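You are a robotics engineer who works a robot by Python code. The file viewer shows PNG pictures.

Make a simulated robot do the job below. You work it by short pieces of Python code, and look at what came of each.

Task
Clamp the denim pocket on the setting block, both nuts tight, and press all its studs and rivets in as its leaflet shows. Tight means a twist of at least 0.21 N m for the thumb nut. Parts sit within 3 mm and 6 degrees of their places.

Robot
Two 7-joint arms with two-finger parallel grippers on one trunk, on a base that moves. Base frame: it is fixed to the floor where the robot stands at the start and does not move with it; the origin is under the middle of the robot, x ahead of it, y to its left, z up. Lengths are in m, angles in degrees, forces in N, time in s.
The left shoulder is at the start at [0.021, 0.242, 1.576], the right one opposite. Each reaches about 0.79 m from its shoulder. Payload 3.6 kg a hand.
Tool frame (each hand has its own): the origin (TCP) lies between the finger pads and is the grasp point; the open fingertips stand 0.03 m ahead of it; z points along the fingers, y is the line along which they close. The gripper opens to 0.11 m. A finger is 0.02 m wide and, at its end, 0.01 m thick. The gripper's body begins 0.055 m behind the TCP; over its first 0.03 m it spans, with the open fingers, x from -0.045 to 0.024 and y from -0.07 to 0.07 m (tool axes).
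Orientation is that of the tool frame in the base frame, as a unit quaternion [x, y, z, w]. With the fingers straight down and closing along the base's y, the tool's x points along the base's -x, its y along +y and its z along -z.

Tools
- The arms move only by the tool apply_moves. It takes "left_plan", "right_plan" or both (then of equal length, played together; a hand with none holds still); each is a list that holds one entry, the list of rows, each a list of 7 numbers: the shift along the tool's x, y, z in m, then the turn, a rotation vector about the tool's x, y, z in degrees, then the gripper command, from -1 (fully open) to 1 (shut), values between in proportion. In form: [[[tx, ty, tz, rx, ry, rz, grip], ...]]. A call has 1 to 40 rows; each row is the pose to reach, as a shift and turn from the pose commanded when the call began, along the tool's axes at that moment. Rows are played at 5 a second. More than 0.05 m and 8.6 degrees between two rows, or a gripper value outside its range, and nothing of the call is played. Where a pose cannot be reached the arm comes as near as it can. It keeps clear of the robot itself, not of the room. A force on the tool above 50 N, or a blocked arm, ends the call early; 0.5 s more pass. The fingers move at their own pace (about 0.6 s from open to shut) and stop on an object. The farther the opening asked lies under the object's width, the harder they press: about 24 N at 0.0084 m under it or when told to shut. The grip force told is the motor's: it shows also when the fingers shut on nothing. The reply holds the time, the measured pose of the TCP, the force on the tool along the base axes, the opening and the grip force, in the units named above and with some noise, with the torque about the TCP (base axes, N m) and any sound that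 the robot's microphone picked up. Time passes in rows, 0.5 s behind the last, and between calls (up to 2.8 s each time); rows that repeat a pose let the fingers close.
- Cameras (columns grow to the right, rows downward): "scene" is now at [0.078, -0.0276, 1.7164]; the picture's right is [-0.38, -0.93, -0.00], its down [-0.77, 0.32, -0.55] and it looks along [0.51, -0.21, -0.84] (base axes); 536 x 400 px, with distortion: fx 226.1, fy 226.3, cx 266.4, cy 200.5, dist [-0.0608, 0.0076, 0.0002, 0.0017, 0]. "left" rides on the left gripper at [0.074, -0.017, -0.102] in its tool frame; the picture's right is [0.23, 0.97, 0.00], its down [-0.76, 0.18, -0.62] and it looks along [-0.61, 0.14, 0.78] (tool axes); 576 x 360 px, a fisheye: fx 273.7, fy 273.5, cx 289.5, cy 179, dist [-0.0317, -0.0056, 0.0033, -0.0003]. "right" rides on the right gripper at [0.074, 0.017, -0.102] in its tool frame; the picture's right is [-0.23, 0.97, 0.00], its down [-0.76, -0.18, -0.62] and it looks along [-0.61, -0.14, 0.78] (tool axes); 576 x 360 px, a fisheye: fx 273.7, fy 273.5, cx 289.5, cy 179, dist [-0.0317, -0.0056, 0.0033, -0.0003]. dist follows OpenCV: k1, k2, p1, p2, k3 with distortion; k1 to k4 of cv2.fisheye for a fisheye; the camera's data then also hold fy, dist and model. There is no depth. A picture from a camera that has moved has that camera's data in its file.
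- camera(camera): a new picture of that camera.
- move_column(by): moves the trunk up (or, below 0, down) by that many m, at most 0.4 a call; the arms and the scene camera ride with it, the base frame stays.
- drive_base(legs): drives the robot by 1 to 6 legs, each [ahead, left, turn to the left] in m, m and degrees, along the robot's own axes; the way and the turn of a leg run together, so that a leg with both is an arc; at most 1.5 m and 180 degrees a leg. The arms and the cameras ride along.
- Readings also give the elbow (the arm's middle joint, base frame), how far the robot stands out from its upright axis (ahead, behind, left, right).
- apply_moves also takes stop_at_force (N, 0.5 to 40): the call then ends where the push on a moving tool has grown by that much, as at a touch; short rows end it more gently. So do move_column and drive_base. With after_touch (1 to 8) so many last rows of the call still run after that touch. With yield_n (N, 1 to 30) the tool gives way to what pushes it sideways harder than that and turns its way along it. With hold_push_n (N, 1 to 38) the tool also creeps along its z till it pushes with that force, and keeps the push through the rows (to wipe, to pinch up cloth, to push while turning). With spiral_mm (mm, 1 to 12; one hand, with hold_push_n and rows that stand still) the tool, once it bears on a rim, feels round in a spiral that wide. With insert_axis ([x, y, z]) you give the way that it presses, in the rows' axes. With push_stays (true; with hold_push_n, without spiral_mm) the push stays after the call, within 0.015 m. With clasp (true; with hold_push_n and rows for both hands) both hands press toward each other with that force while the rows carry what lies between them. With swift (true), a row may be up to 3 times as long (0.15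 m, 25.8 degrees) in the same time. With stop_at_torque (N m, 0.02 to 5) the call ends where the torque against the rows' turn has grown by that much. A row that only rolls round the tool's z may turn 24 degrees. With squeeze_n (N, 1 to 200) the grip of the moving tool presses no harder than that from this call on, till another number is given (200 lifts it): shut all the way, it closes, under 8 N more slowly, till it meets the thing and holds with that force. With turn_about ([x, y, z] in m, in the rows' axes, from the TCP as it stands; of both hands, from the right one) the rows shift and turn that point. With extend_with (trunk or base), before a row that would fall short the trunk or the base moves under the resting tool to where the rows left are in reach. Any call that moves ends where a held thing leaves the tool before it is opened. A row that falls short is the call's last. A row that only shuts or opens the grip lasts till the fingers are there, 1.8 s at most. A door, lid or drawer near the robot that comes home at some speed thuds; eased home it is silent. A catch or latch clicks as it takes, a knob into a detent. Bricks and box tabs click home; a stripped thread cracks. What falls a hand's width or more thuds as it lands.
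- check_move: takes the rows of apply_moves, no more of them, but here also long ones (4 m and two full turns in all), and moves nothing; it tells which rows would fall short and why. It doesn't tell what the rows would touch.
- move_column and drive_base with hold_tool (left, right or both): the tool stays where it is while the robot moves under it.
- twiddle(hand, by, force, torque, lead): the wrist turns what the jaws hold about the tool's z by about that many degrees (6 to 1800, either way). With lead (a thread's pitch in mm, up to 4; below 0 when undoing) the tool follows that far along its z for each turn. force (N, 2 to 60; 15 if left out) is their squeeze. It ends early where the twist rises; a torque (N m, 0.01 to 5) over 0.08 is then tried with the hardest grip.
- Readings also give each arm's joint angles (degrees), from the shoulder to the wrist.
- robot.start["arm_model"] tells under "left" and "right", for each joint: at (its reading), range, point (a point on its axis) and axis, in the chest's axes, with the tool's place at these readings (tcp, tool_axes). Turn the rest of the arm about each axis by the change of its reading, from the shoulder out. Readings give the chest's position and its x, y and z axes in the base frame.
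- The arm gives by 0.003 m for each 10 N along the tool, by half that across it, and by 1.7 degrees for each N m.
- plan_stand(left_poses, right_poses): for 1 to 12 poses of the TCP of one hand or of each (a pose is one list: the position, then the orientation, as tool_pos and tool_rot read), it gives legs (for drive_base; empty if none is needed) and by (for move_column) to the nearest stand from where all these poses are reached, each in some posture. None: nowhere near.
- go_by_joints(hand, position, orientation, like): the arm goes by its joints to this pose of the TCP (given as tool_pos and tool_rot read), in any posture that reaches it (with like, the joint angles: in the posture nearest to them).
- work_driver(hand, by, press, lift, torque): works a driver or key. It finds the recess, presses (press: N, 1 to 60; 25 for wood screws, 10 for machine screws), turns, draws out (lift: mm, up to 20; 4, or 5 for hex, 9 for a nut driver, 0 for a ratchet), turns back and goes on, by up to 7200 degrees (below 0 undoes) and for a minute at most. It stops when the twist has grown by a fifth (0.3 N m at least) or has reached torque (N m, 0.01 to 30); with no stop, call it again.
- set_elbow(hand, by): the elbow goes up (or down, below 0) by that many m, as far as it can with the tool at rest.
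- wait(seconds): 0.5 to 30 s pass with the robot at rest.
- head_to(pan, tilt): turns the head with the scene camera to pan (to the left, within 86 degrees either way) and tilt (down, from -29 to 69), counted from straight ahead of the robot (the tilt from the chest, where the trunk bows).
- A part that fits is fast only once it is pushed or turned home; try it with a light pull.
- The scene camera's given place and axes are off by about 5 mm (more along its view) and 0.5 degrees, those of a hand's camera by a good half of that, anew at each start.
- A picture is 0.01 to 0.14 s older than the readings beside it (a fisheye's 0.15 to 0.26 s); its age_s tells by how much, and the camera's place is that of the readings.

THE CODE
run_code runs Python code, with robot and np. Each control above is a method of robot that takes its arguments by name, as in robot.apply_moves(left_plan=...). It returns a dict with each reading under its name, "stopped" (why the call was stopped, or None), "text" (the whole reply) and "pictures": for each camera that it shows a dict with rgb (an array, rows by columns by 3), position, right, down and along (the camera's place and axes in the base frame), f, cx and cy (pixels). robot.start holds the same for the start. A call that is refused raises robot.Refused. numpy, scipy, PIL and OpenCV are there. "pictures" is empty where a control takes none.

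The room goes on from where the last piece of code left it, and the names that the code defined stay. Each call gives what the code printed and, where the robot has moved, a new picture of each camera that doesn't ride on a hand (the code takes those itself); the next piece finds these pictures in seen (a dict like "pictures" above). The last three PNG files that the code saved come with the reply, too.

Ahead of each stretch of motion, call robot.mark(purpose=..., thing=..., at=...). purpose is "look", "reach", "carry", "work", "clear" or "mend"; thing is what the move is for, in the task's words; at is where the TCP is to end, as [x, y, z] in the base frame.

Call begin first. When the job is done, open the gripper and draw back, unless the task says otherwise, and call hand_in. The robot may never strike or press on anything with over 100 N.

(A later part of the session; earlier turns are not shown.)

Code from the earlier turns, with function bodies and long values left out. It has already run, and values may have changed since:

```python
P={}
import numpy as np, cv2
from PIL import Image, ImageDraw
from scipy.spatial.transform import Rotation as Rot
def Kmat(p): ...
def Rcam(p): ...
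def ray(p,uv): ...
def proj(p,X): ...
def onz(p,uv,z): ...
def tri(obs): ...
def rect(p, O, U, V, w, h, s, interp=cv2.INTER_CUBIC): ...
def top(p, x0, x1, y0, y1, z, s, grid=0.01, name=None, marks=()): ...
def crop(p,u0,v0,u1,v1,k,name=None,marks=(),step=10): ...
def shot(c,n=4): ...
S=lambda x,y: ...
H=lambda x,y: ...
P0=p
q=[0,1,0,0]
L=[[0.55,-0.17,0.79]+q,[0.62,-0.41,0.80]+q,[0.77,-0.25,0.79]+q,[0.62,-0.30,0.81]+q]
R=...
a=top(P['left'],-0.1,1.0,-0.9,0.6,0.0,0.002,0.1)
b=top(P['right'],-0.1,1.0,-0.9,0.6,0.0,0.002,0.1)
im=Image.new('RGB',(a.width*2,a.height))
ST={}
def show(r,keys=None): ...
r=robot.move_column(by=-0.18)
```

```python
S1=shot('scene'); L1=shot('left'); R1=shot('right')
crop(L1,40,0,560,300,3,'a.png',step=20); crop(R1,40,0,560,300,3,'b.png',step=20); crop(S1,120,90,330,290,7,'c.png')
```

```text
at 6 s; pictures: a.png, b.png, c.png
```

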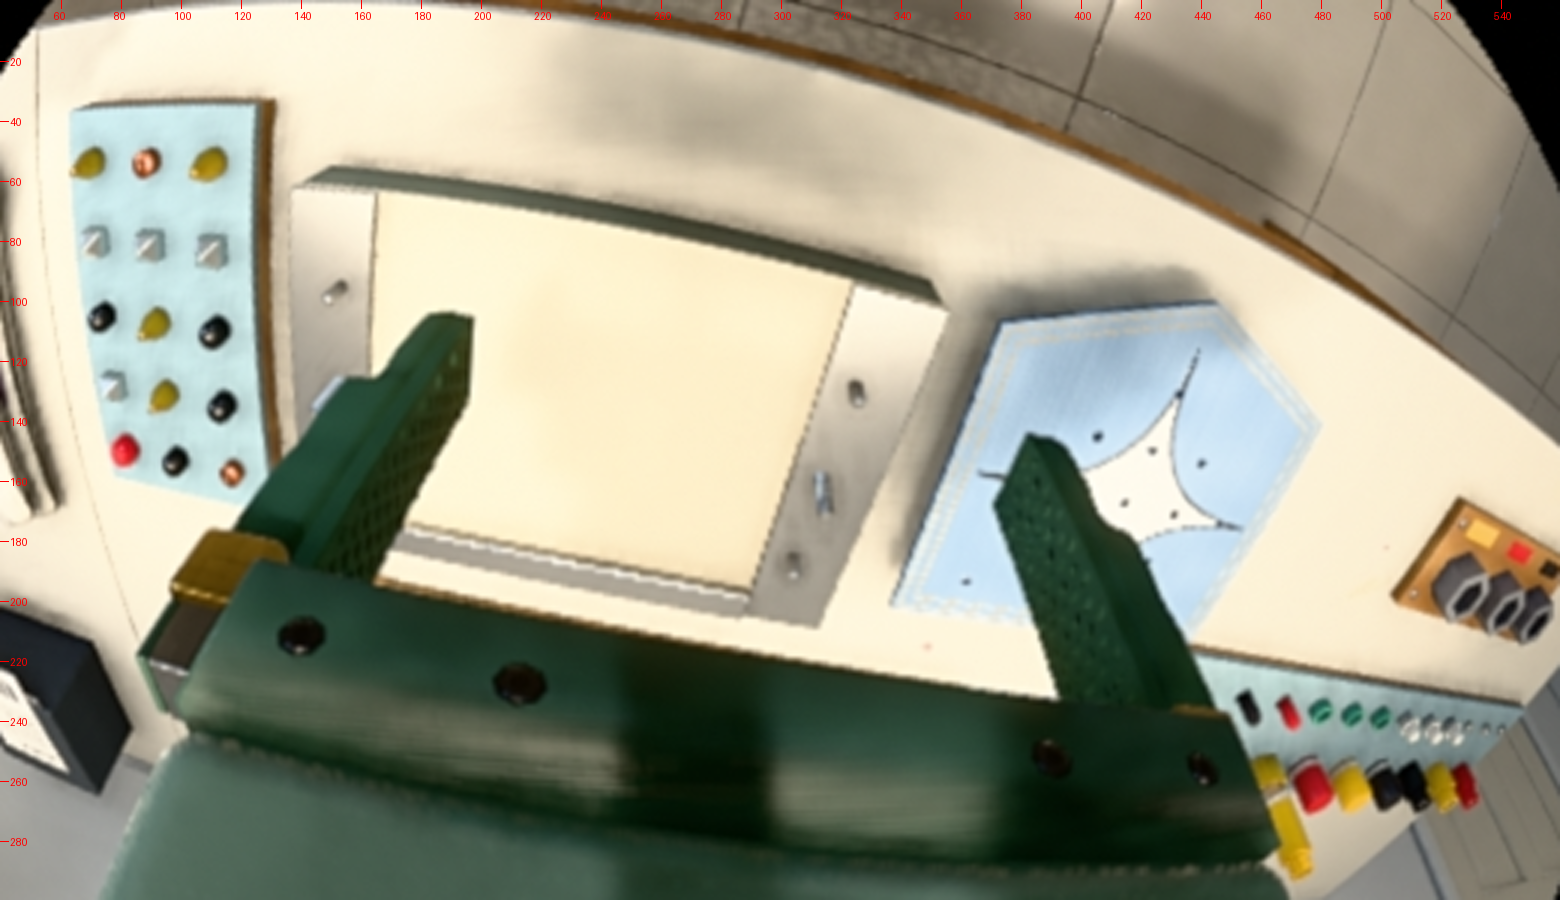

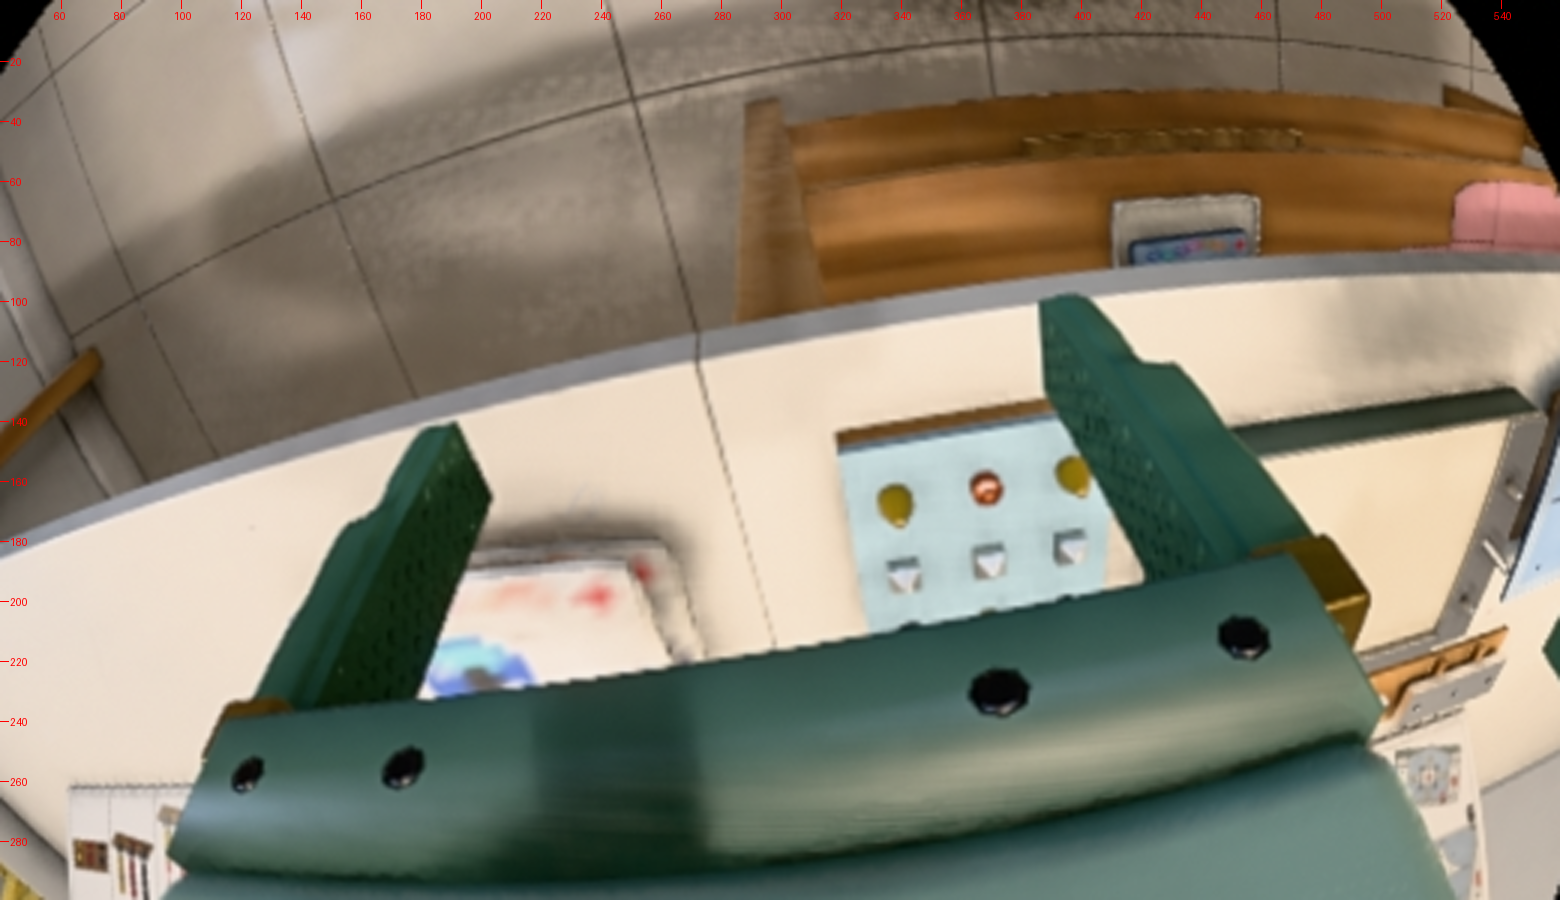

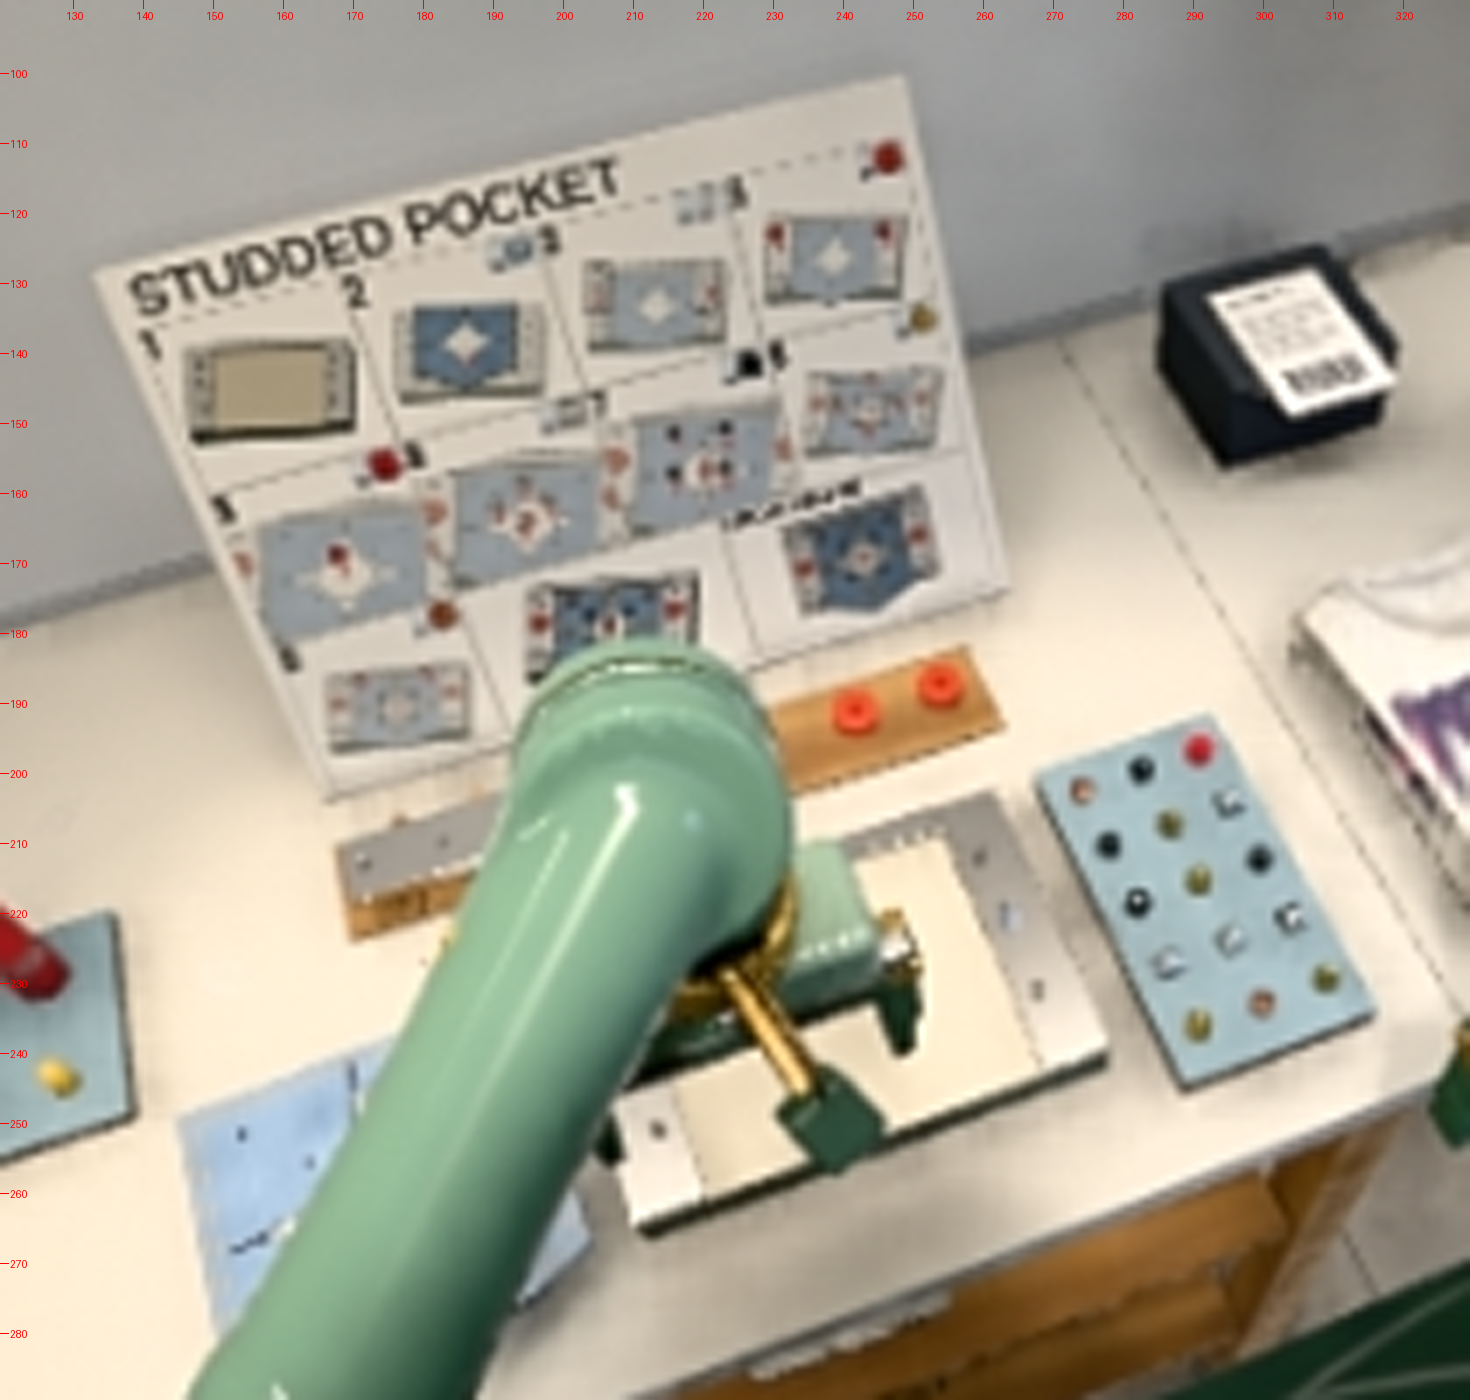

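```python
crop(L1,320,85,490,225,8,'a.png'); crop(R1,440,110,576,250,8,'b.png'); crop(L1,130,45,365,215,6,'c.png')
```

```text
at 6 s; pictures: a.png, b.png, c.png
```

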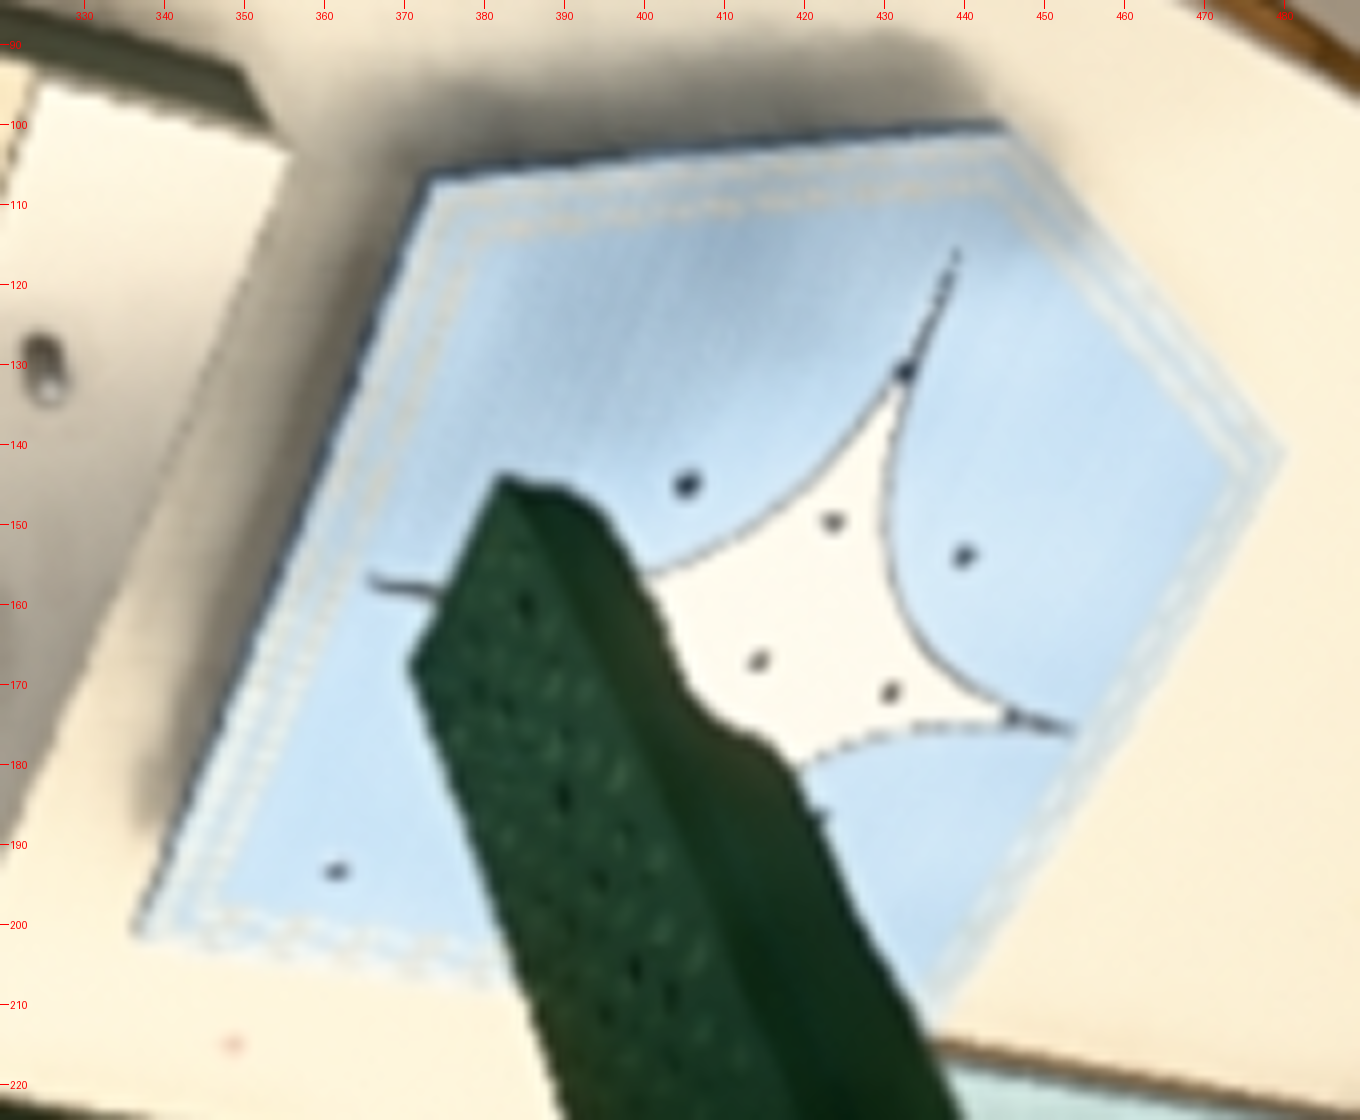

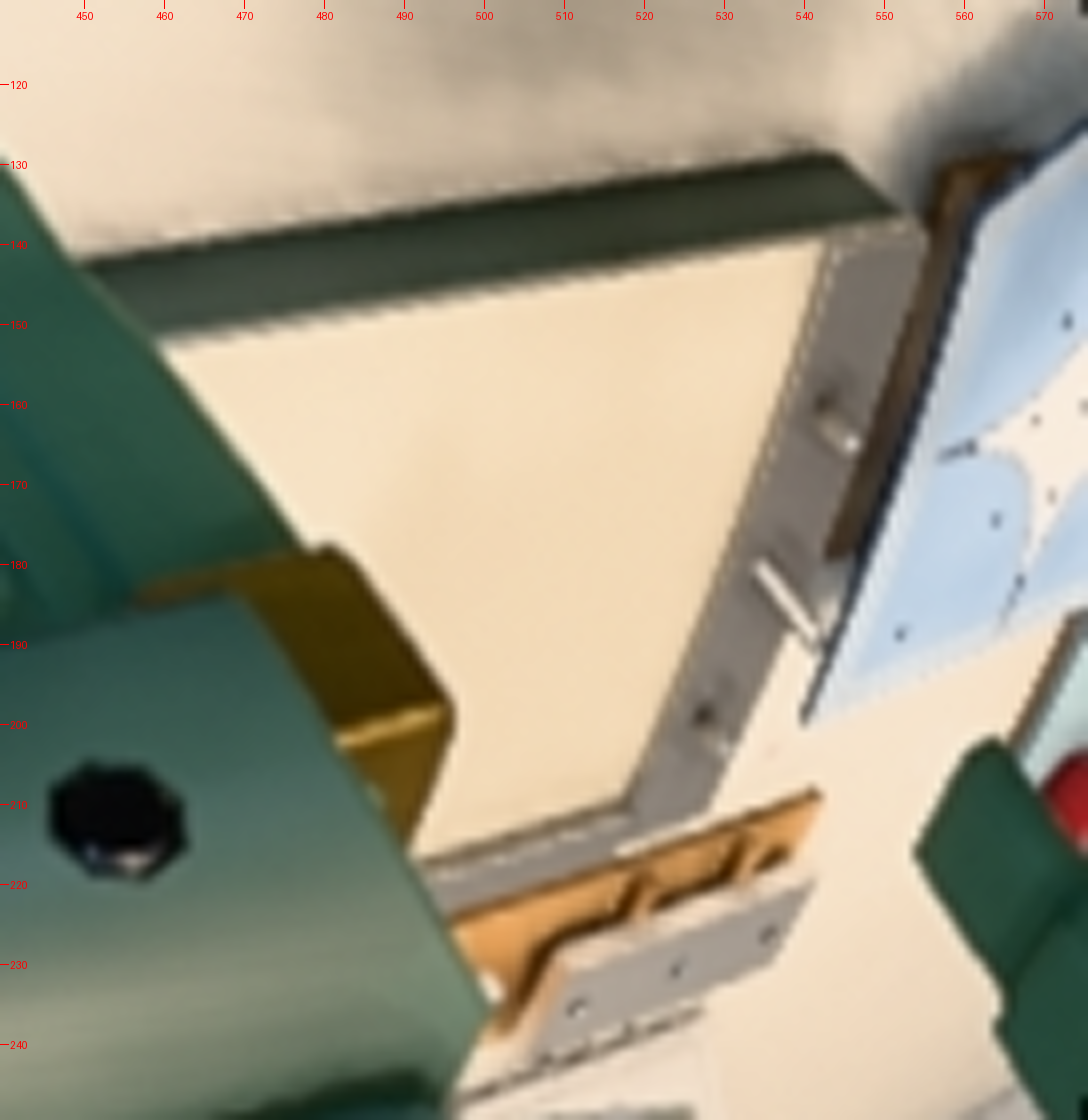

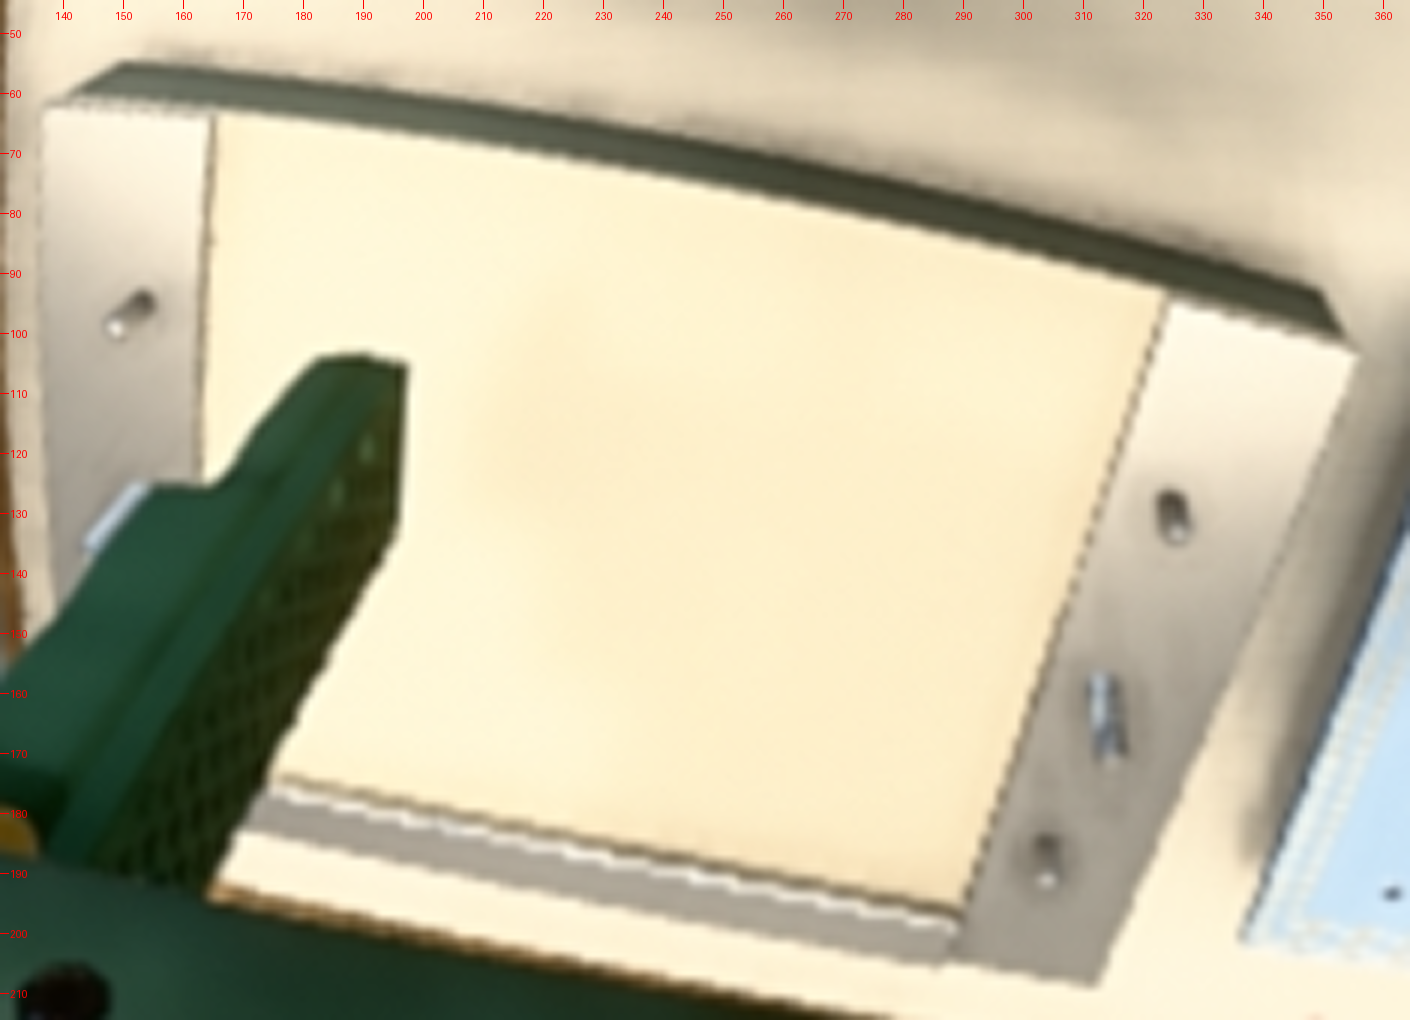

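```python
lib2='''
from scipy.optimize import least_squares
from scipy import ndimage as ndi
def corr(p,e):
    q=dict(p); R=Rcam(p); q['position']=p['position']+R@e[:3]
    R2=R@Rot.from_rotvec(e[3:6]).as_matrix(); q['right'],q['down'],q['along']=R2.T
    return q
def blob(p,uv,r=3,sign=-1,ch=None):
    g=p['rgb'].astype(float); g=g.mean(2) if ch is None else g@np.array(ch)
    u,v=uv
    for it in range(3):
        u0,v0=int(round(u)),int(round(v)); a=g[v0-r:v0+r+1,u0-r:u0+r+1]
        jj,ii=np.meshgrid(np.arange(-r,r+1)+u0,np.arange(-r,r+1)+v0)
        m=np.hypot(jj-u,ii-v)<=r+.3
        w=sign*(a-np.median(a[~(np.hypot(jj-u,ii-v)<=r-.7)])); w=np.clip(w-0.3*w[m].max(),0,None)*m
        u,v=(w*jj).sum()/w.sum(),(w*ii).sum()/w.sum()
    return np.array([u,v])
'''
open('lib2.py','w').write(lib2); exec(lib2)
PIC={'S0':('scene',P0),'L0':('left',P['left']),'R0':('right',P['right']),'S1':('scene',S1),'L1':('left',L1),'R1':('right',R1)}
crop(P['left'],20,70,240,190,7,'a.png'); crop(P['right'],180,140,440,240,6,'b.png'); crop(P0,225,160,355,240,12,'c.png')
```

```text
at 6 s; pictures: a.png, b.png, c.png
```

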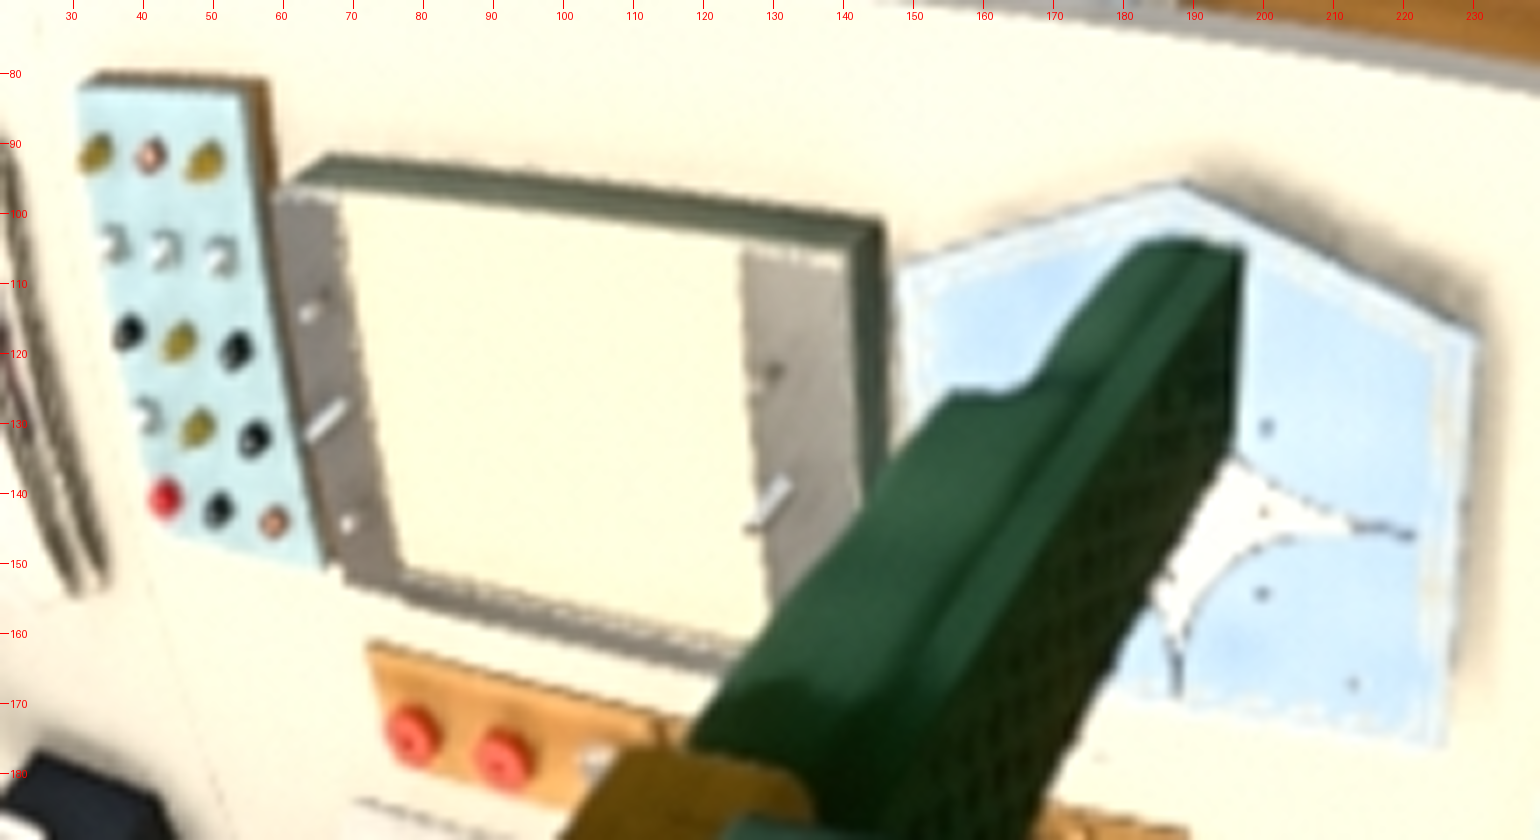

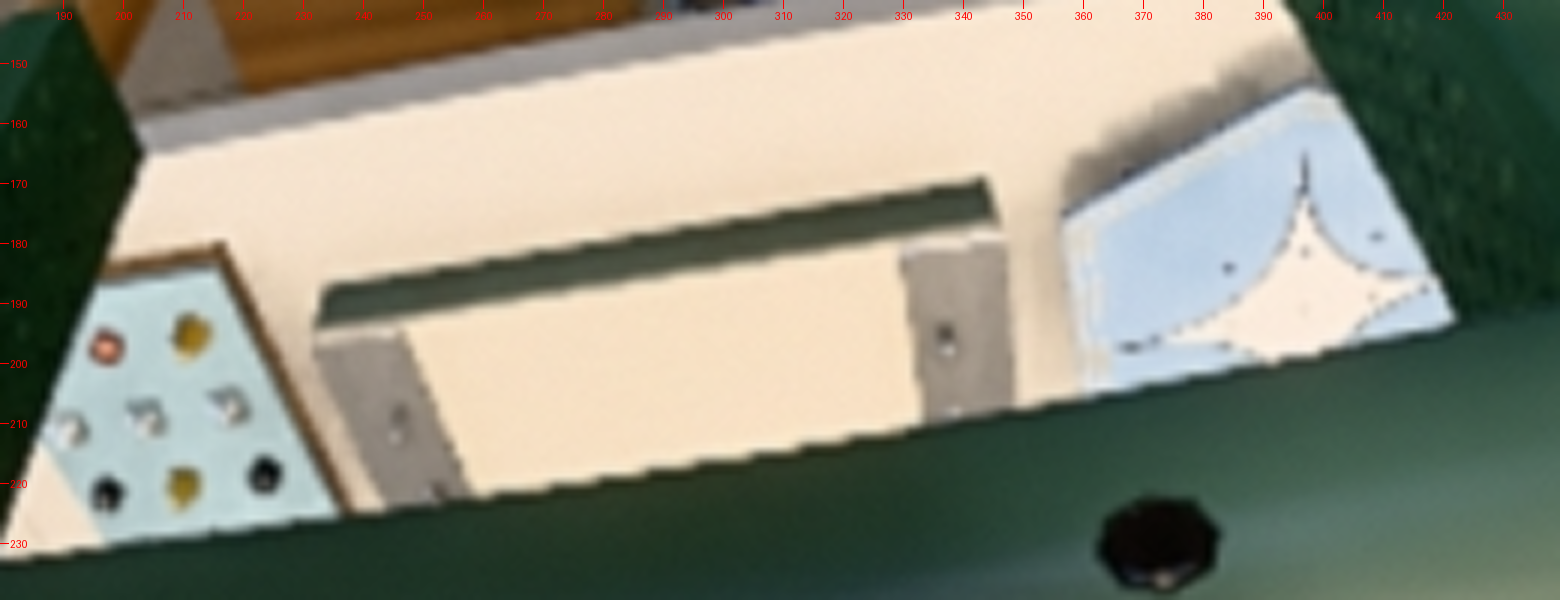

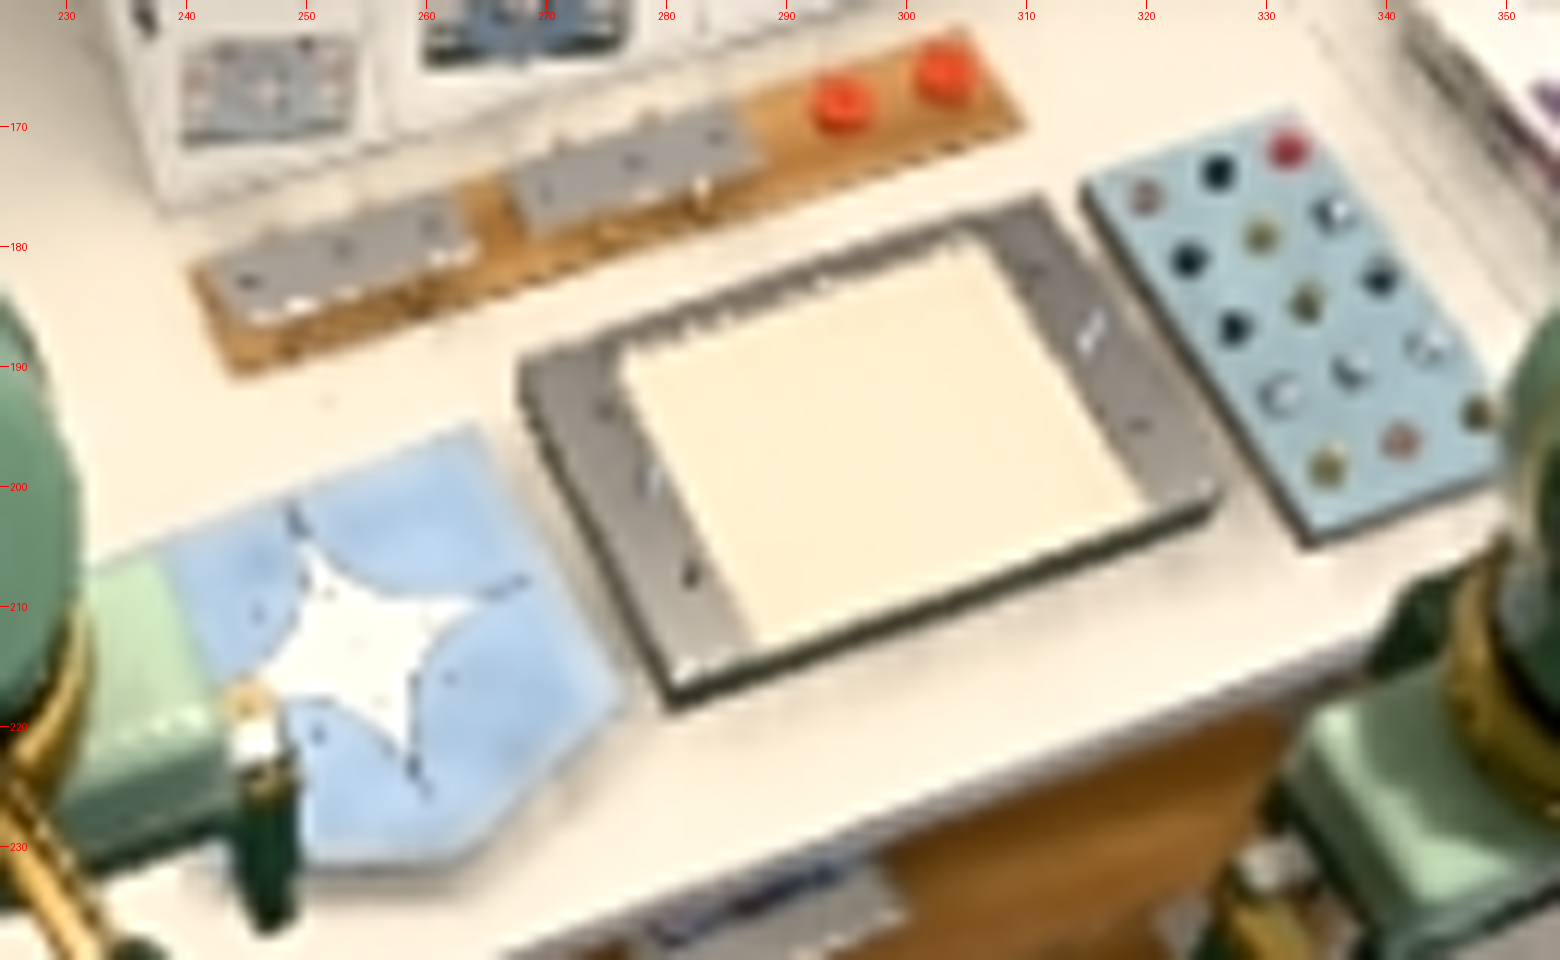

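```python
def cblob(p,uv,r=5,th=.35):
    g=p['rgb'].astype(float); u,v=uv
    for it in range(3):
        u0,v0=int(round(u)),int(round(v)); R=r+1
        a=g[v0-R:v0+R+1,u0-R:u0+R+1]
        jj,ii=np.meshgrid(np.arange(-R,R+1)+u0,np.arange(-R,R+1)+v0); d=np.hypot(jj-u,ii-v)
        bg=np.median(a[(d>r-.6)&(d<r+1)],0); w=np.linalg.norm(a-bg,axis=2)*(d<=r)
        m=np.percentile(w[d<=r],90); w=np.clip((w-th*m)/(.3*m),0,1)
        u,v=(w*jj).sum()/w.sum(),(w*ii).sum()/w.sum()
    return np.array([u,v])
OBS={}
def add(pic,d,mode=None,r=3,w=1):
    p=PIC[pic][1]
    for k,uv in d.items():
        u2=np.array(uv,float)
        if mode=='c': u2=cblob(p,uv,r)
        if mode=='d': u2=blob(p,uv,r)
        if np.linalg.norm(u2-uv)>1.2: print('moved',pic,k,u2-uv)
        OBS.setdefault(k,{})[pic]=(u2,w)
add('L1',dict(t00=(109.2,54),t01=(88.3,53.3),t20=(110.7,110),t21=(91,107.7),t22=(73.7,105.3),t30=(113.3,135),t31=(94,131.7),t40=(117,157),t41=(98,153.3),t42=(81.3,150)),'c',8,.7)
add('R1',dict(t01=(368,162),t02=(338,167.5)),'c',9,.7)
add('L0',dict(t00=(49,92.6),t01=(41.2,92),t20=(53.5,119.5),t21=(45.5,118.5),t22=(38.2,117),t30=(56,132.2),t31=(48,130.7),t40=(58.8,144),t41=(51,142.3),t42=(43.4,140.7)),'c',4,.7)
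add('R0',dict(t00=(211.3,195.2),t01=(197.2,197.2),t20=(223.6,218.5),t21=(210,220.4),t22=(197.3,221.7)),'c',5,.7)
add('S0',dict(t00=(335.2,198.5),t01=(341.3,196.2),t20=(327.3,186.8),t21=(333.3,184.8),t22=(339.6,182.6),t30=(323.5,181.2),t31=(329.6,179.1),t40=(320,175.8),t41=(326,173.8),t42=(331.8,172)),'c',3,.7)
add('S1',dict(t00=(290.7,236),t01=(299.7,232.8),t02=(308.8,229.3),t20=(282,218.5),t21=(290.7,215.3),t22=(299.3,212.3),t30=(277.8,210.3),t31=(286.5,207.2),t40=(274,202.3),t41=(282.5,199.4),t42=(290.7,196.6)),'c',4,.7)
add('S0',dict(nutL=(294.6,168),nutR=(303.2,165.5)),None,w=.5)
add('S1',dict(nutL=(241.7,191.3),nutR=(253.8,187.3)),None,w=.5)
add('L0',dict(nutL=(91.7,178),nutR=(78.5,174.7)),None,w=.5)
# pocket holes: hc centre, i inner, d diagonal, o outer; N near F far L left R right
add('L1',dict(hc=(414.2,167),iN=(423.5,149.7),iL=(430.7,171),dNR=(405.3,145),dNL=(440,154),rR=(361.4,193.5)),'d',3)
add('L1',dict(oN=(432.5,131),oL=(446,174),pTip=(445.3,101),pNR=(373.3,107),pNL=(480.5,141),pFR=(336.3,201)),w=.6)
add('R1',dict(oR=(560.8,165.3),iR=(569,162),dFR=(564,174.5),dNR=(573,149.5),iF=(571,171.5),oF=(567,182),rR=(552,188.7),pNR=(562,137),pFR=(540.3,199.8)),w=.7)
add('L0',dict(dNL=(200.3,130.6),dFL=(199.7,154.3),iL=(200,142.7),rL=(212.7,167.2)),'d',2)
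add('L0',dict(pTip=(188.5,95.3),pNL=(230.7,117.5),pFL=(225.8,176),pNR=(147.3,108.3)),w=.6)
add('R0',dict(dNR=(384.2,184),dNL=(409,178.8),iN=(397,181.3)),'d',2)
add('R0',dict(hc=(396.8,190.7),iL=(408.3,188.8),pNR=(356.5,175.8),pTip=(397.5,154)),w=.6)
add('S0',dict(dNL=(251,220.7),dNR=(262,215.9),dFL=(245.9,210.6),oN=(259,223.6),iF=(252,208.8),pFR=(263.8,194.7)),w=.6)
add('S1',dict(rL=(154,251.5),dFL=(163.7,255.5),pFL=(145,249.3)),w=.6)
# block
add('L1',dict(bNLb=(349.8,92.5),bNRb=(150.3,54.5),bNL=(355.7,103.3),bNR=(136.7,62.5),bFL=(312.3,208.5),fNL=(324.6,94.5),fNR=(164.6,63.8),pinNLb=(324.4,128.6),pinNLt=(325.8,133),pinFLb=(303.8,186.5),pinFLt=(304.1,190.7),pinNRb=(153,95.3),pinNRt=(148.8,99),scLb=(313,158.5),scLt=(314.8,169.8)),w=.6)
add('R1',dict(bNLb=(543.8,128.3),bNL=(555,138.6),fNL=(543.8,141),pinNLb=(542.3,159.7),pinNLt=(546,165),pinFLb=(527.3,198.7),pinFLt=(530.7,203.3),scLb=(534.6,180.3),scLt=(542,190.3)),w=.6)
add('R0',dict(bNLb=(343.8,168.8),bNRb=(233.2,187),bNL=(346.7,179.7),bNR=(231.8,197.2),fNL=(329.8,182.2),fNR=(247,196),pinNLb=(337,195),pinNLt=(337.5,197.5),pinNRb=(246.3,208.5),pinNRt=(245.5,211)),w=.5)
add('L0',dict(bNLb=(145.5,100.5),bNRb=(66.7,91.5),pinNRt=(63.7,114.2),pinFRt=(69.3,144.3),scRb=(68.7,127.3),scRt=(63.7,132),scLb=(131.5,138.3),scLt=(127,144),pinNLb=(130,122.6)),w=.5)
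add('L1',dict(scRt=(144.3,135)),w=.3)
add('S0',dict(bNLb=(280.6,219),bFL=(267.8,189.3),scRt=(316.2,185.8),scRb=(314.6,188.8),pinNLb=(282,207.5)),w=.4)
E={c:np.zeros(6) for c in('scene','left','right')}; X={}
def BA(verbose=True,posesig=(.0003,.0008)):
    names=[k for k,o in OBS.items() if len(o)>=2]; cams=['scene','left','right']; pics=list(PIC)
    X0=np.array([X.get(k,None) if k in X else tri([(PIC[a][1],uv) for a,(uv,w) in OBS[k].items()])[0] for k in names])
    sig={'scene':np.r_[.004,.004,.006,[.008]*3],'left':np.r_[[.0025]*3,[.005]*3],'right':np.r_[[.0025]*3,[.005]*3]}
    per={a:[(i,)+OBS[k][a] for i,k in enumerate(names) if a in OBS[k]] for a in pics}
    per={a:(np.array([t[0] for t in v]),np.array([t[1] for t in v]),np.array([t[2] for t in v])) for a,v in per.items() if v}
    pics=list(per); ps=np.r_[[posesig[0]]*3,[posesig[1]]*3]; n0=18+6*len(pics)
    def f(x):
        e={c:x[6*i:6*i+6] for i,c in enumerate(cams)}; Xs=x[n0:].reshape(-1,3); out=[e[c]/sig[c] for c in cams]
        for j,a in enumerate(pics):
            c,p=PIC[a]; d=x[18+6*j:24+6*j]; I,UV,W=per[a]
            out.append(d/ps); out.append(((proj(corr(p,e[c]+d),Xs[I])-UV)*W[:,None]/.25).ravel())
        return np.concatenate(out)
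    x0=np.r_[np.concatenate([E[c] for c in cams]),np.zeros(6*len(pics)),X0.ravel()]
    s=least_squares(f,x0,loss='soft_l1',f_scale=2,x_scale=.001)
    C=np.linalg.inv(s.jac.T@s.jac); sd=np.sqrt(np.diag(C))
    for i,c in enumerate(cams): E[c]=s.x[6*i:6*i+6]; print(c,(E[c][:3]*1e3).round(1),np.degrees(E[c][3:]).round(2),'sd',(sd[6*i:6*i+3]*1e3).round(1),np.degrees(sd[6*i+3:6*i+6]).round(2))
    global DP; DP={a:s.x[18+6*j:24+6*j] for j,a in enumerate(pics)}
    for i,k in enumerate(names):
        X[k]=s.x[n0+3*i:n0+3*i+3]
        res=max(np.abs(proj(CP(a),X[k])-uv).max() for a,(uv,w) in OBS[k].items())
        if verbose is True or (verbose and any(k.startswith(v) for v in verbose)): print(k,(X[k]*1e3).round(1),(sd[n0+3*i:n0+3*i+3]*1e3).round(1),len(OBS[k]),round(res,1))
    print('cost',s.cost,len(s.fun))
DP={}
def CP(a): c,p=PIC[a]; return corr(p,E[c]+DP.get(a,0))
BA()
```

```text
scene [2.3 1.5 3.4] [-0.4   0.69  0.35] sd [3.  3.  3.4] [0.2  0.18 0.17]
left [ 1.2 -0.4 -5. ] [-0.06 -0.28 -0.2 ] sd [1.9 1.9 2.6] [0.2  0.12 0.11]
right [0.9 1.4 4.3] [ 0.01 -0.07 -0.01] sd [1.9 1.9 2.6] [0.17 0.13 0.14]
t00 [ 501.2 -578.6  799.3] [2.4 2.2 3.1] 5 0.2
t01 [ 500.8 -614.2  799.1] [2.3 1.9 2.7] 6 0.2
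t20 [ 577.5 -580.8  798.4] [2.7 2.3 3.3] 5 0.2
t21 [ 576.3 -616.   799.6] [2.7 2.4 3.3] 5 0.2
t22 [ 576.2 -652.6  798.6] [2.7 2.6 3.3] 5 0.2
t30 [ 615.7 -581.8  798.3] [3.  2.6 3.7] 4 0.2
t31 [ 614.1 -616.9  799.6] [3.  2.8 3.7] 4 0.1
t40 [ 653.8 -582.8  797.2] [3.1 2.7 3.7] 4 0.1
t41 [ 652.8 -618.5  798.5] [3.1 2.8 3.7] 4 0.1
t42 [ 651.6 -653.6  799.1] [3.1 3.  3.7] 4 0.1
t02 [ 498.8 -649.9  801. ] [2.9 1.9 3.6] 2 0.0
nutL [ 756.3 -487.4  790. ] [4.2 3.2 4.8] 3 0.3
nutR [ 754.9 -538.8  791.2] [4.3 3.4 4.8] 3 0.2
hc [ 569.9 -181.7  810.8] [2.8 2.4 3.2] 2 0.2
iN [ 541.5 -183.   812.3] [2.6 2.1 2.8] 2 0.1
iL [ 568.5 -154.7  812.3] [2.5 2.  2.7] 3 0.3
dNR [ 541.9 -211.4  812.8] [2.5 2.  2.7] 4 0.4
dNL [ 540.8 -155.3  812. ] [2.5 2.  2.6] 4 0.3
rR [ 627.2 -236.   811.7] [2.8 2.2 3. ] 2 0.0
oN [ 514.  -183.9  811.5] [2.7 2.6 3.5] 2 0.3
pTip [ 473.2 -183.8  808.9] [2.5 2.  2.6] 3 0.8
pNR [ 508.4 -269.3  812. ] [2.4 2.  2.6] 4 0.6
pNL [502.8 -99.6 811.5] [2.6 2.1 2.7] 2 0.2
pFR [ 647.4 -265.   811.7] [2.8 2.2 2.9] 3 0.4
iF [ 596.4 -182.7  812.6] [2.8 2.7 2.9] 2 0.2
dFL [ 598.9 -154.8  808.7] [3.5 2.2 4.2] 3 0.3
rL [ 626.6 -125.6  807.6] [3.8 2.2 4.5] 2 0.1
pFL [647.6 -96.5 802.9] [4.2 2.2 5. ] 2 0.1
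bNLb [ 509.5 -290.   780. ] [2.5 2.  2.6] 5 0.3
bNRb [ 506.1 -531.4  777.1] [2.5 2.4 3.6] 3 0.4
bNL [ 510.2 -289.4  811.1] [2.5 2.  2.7] 3 1.1
bNR [ 505.7 -530.1  812.8] [2.6 2.6 3.9] 2 0.5
bFL [ 668.1 -292.8  811.7] [5.  2.5 5.4] 2 0.3
fNL [ 509.2 -324.3  811.9] [2.4 2.  2.7] 3 0.6
fNR [ 502.5 -492.1  819.9] [2.6 2.3 3.8] 2 0.3
pinNLb [ 546.9 -313.3  812.8] [2.4 2.  2.6] 5 0.9
pinNLt [ 546.5 -313.3  823.9] [2.5 2.  2.7] 3 0.7
pinFLb [ 631.5 -314.3  812.4] [2.8 2.1 3. ] 2 0.8
pinFLt [ 628.5 -315.4  824.9] [2.7 2.1 2.9] 2 0.0
pinNRb [ 543.6 -509.   812. ] [3.  2.5 4.3] 2 0.2
pinNRt [ 545.8 -511.4  818.1] [2.7 2.3 3.6] 3 0.2
scLb [ 588.3 -314.5  811.9] [2.5 2.1 2.7] 3 0.7
scLt [ 587.8 -314.3  835.5] [2.5 2.  2.7] 3 0.8
scRb [ 583.1 -506.7  813.9] [5.8 7.5 8.1] 2 0.0
scRt [ 587.8 -514.3  828.3] [3.7 3.5 4.8] 3 0.3
cost 37.748362127347406 338
at 6 s; pictures: none, as the robot has not moved
```

```python
def pose(h,r=None):
    r=r or ST; return np.array(r[h+'_tool_pos']),Rot.from_quat(r[h+'_tool_rot'])
# nominal mounts from the readings
def mount(h,n=10):
    out=[];Rs=[]
    for i in range(n):
        r=robot.camera(camera=h); p=r['pictures'][h]
        if h+'_tool_pos' not in r: print(r.keys()); t,R=pose(h)
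        else: t,R=pose(h,r)
        out.append(R.inv().apply(p['position']-t)); Rs.append(R.inv()*Rot.from_matrix(Rcam(p)))
    return np.mean(out,0),np.std(out,0),Rot.concatenate(Rs).mean()
r=robot.camera(camera='left'); print(r['text'])
for h in('left','right'):
    m=mount(h,3); print(m[0],m[1],m[2].as_matrix().T.round(4))
    p=dict(PIC['L1' if h=='left' else 'R1'][1]); p['position']=m[0]; p['right'],p['down'],p['along']=m[2].as_matrix().T
    pts=np.array([[x,y,.03] for y in(-.055,.055) for x in(.01,-.01)])
    uv=proj(p,pts); print(uv)
    a=crop(p,160,85,220,175,10,marks=uv); b=crop(p,360,85,420,175,10,marks=uv)
    im=Image.new('RGB',(1200,900)); im.paste(a,(0,0)); im.paste(b,(600,0)); im.save(h+'.png')
```

```text
taken
dict_keys(['stopped', 'text', 'taken', 'pictures'])
dict_keys(['stopped', 'text', 'taken', 'pictures'])
dict_keys(['stopped', 'text', 'taken', 'pictures'])
[ 0.07516646 -0.01674473 -0.10283354] [0. 0. 0.] [[ 0.2257  0.9742  0.0024]
 [-0.7623  0.1782 -0.6222]
 [-0.6066  0.1386  0.7829]]
[[194.52295788 105.90894561]
 [192.87269787 136.82264921]
 [383.58157577 144.80695412]
 [370.99506823 171.11015961]]
dict_keys(['stopped', 'text', 'taken', 'pictures'])
dict_keys(['stopped', 'text', 'taken', 'pictures'])
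dict_keys(['stopped', 'text', 'taken', 'pictures'])
[ 0.0745      0.01699597 -0.1020342 ] [0. 0. 0.] [[-0.2258  0.9742 -0.0019]
 [-0.7622 -0.1778 -0.6225]
 [-0.6067 -0.1391  0.7826]]
[[194.38504907 144.55673006]
 [207.08405298 170.99807308]
 [384.55764829 105.38241989]
 [386.22525719 136.52359759]]
at 6 s; pictures: left.png, right.png
```

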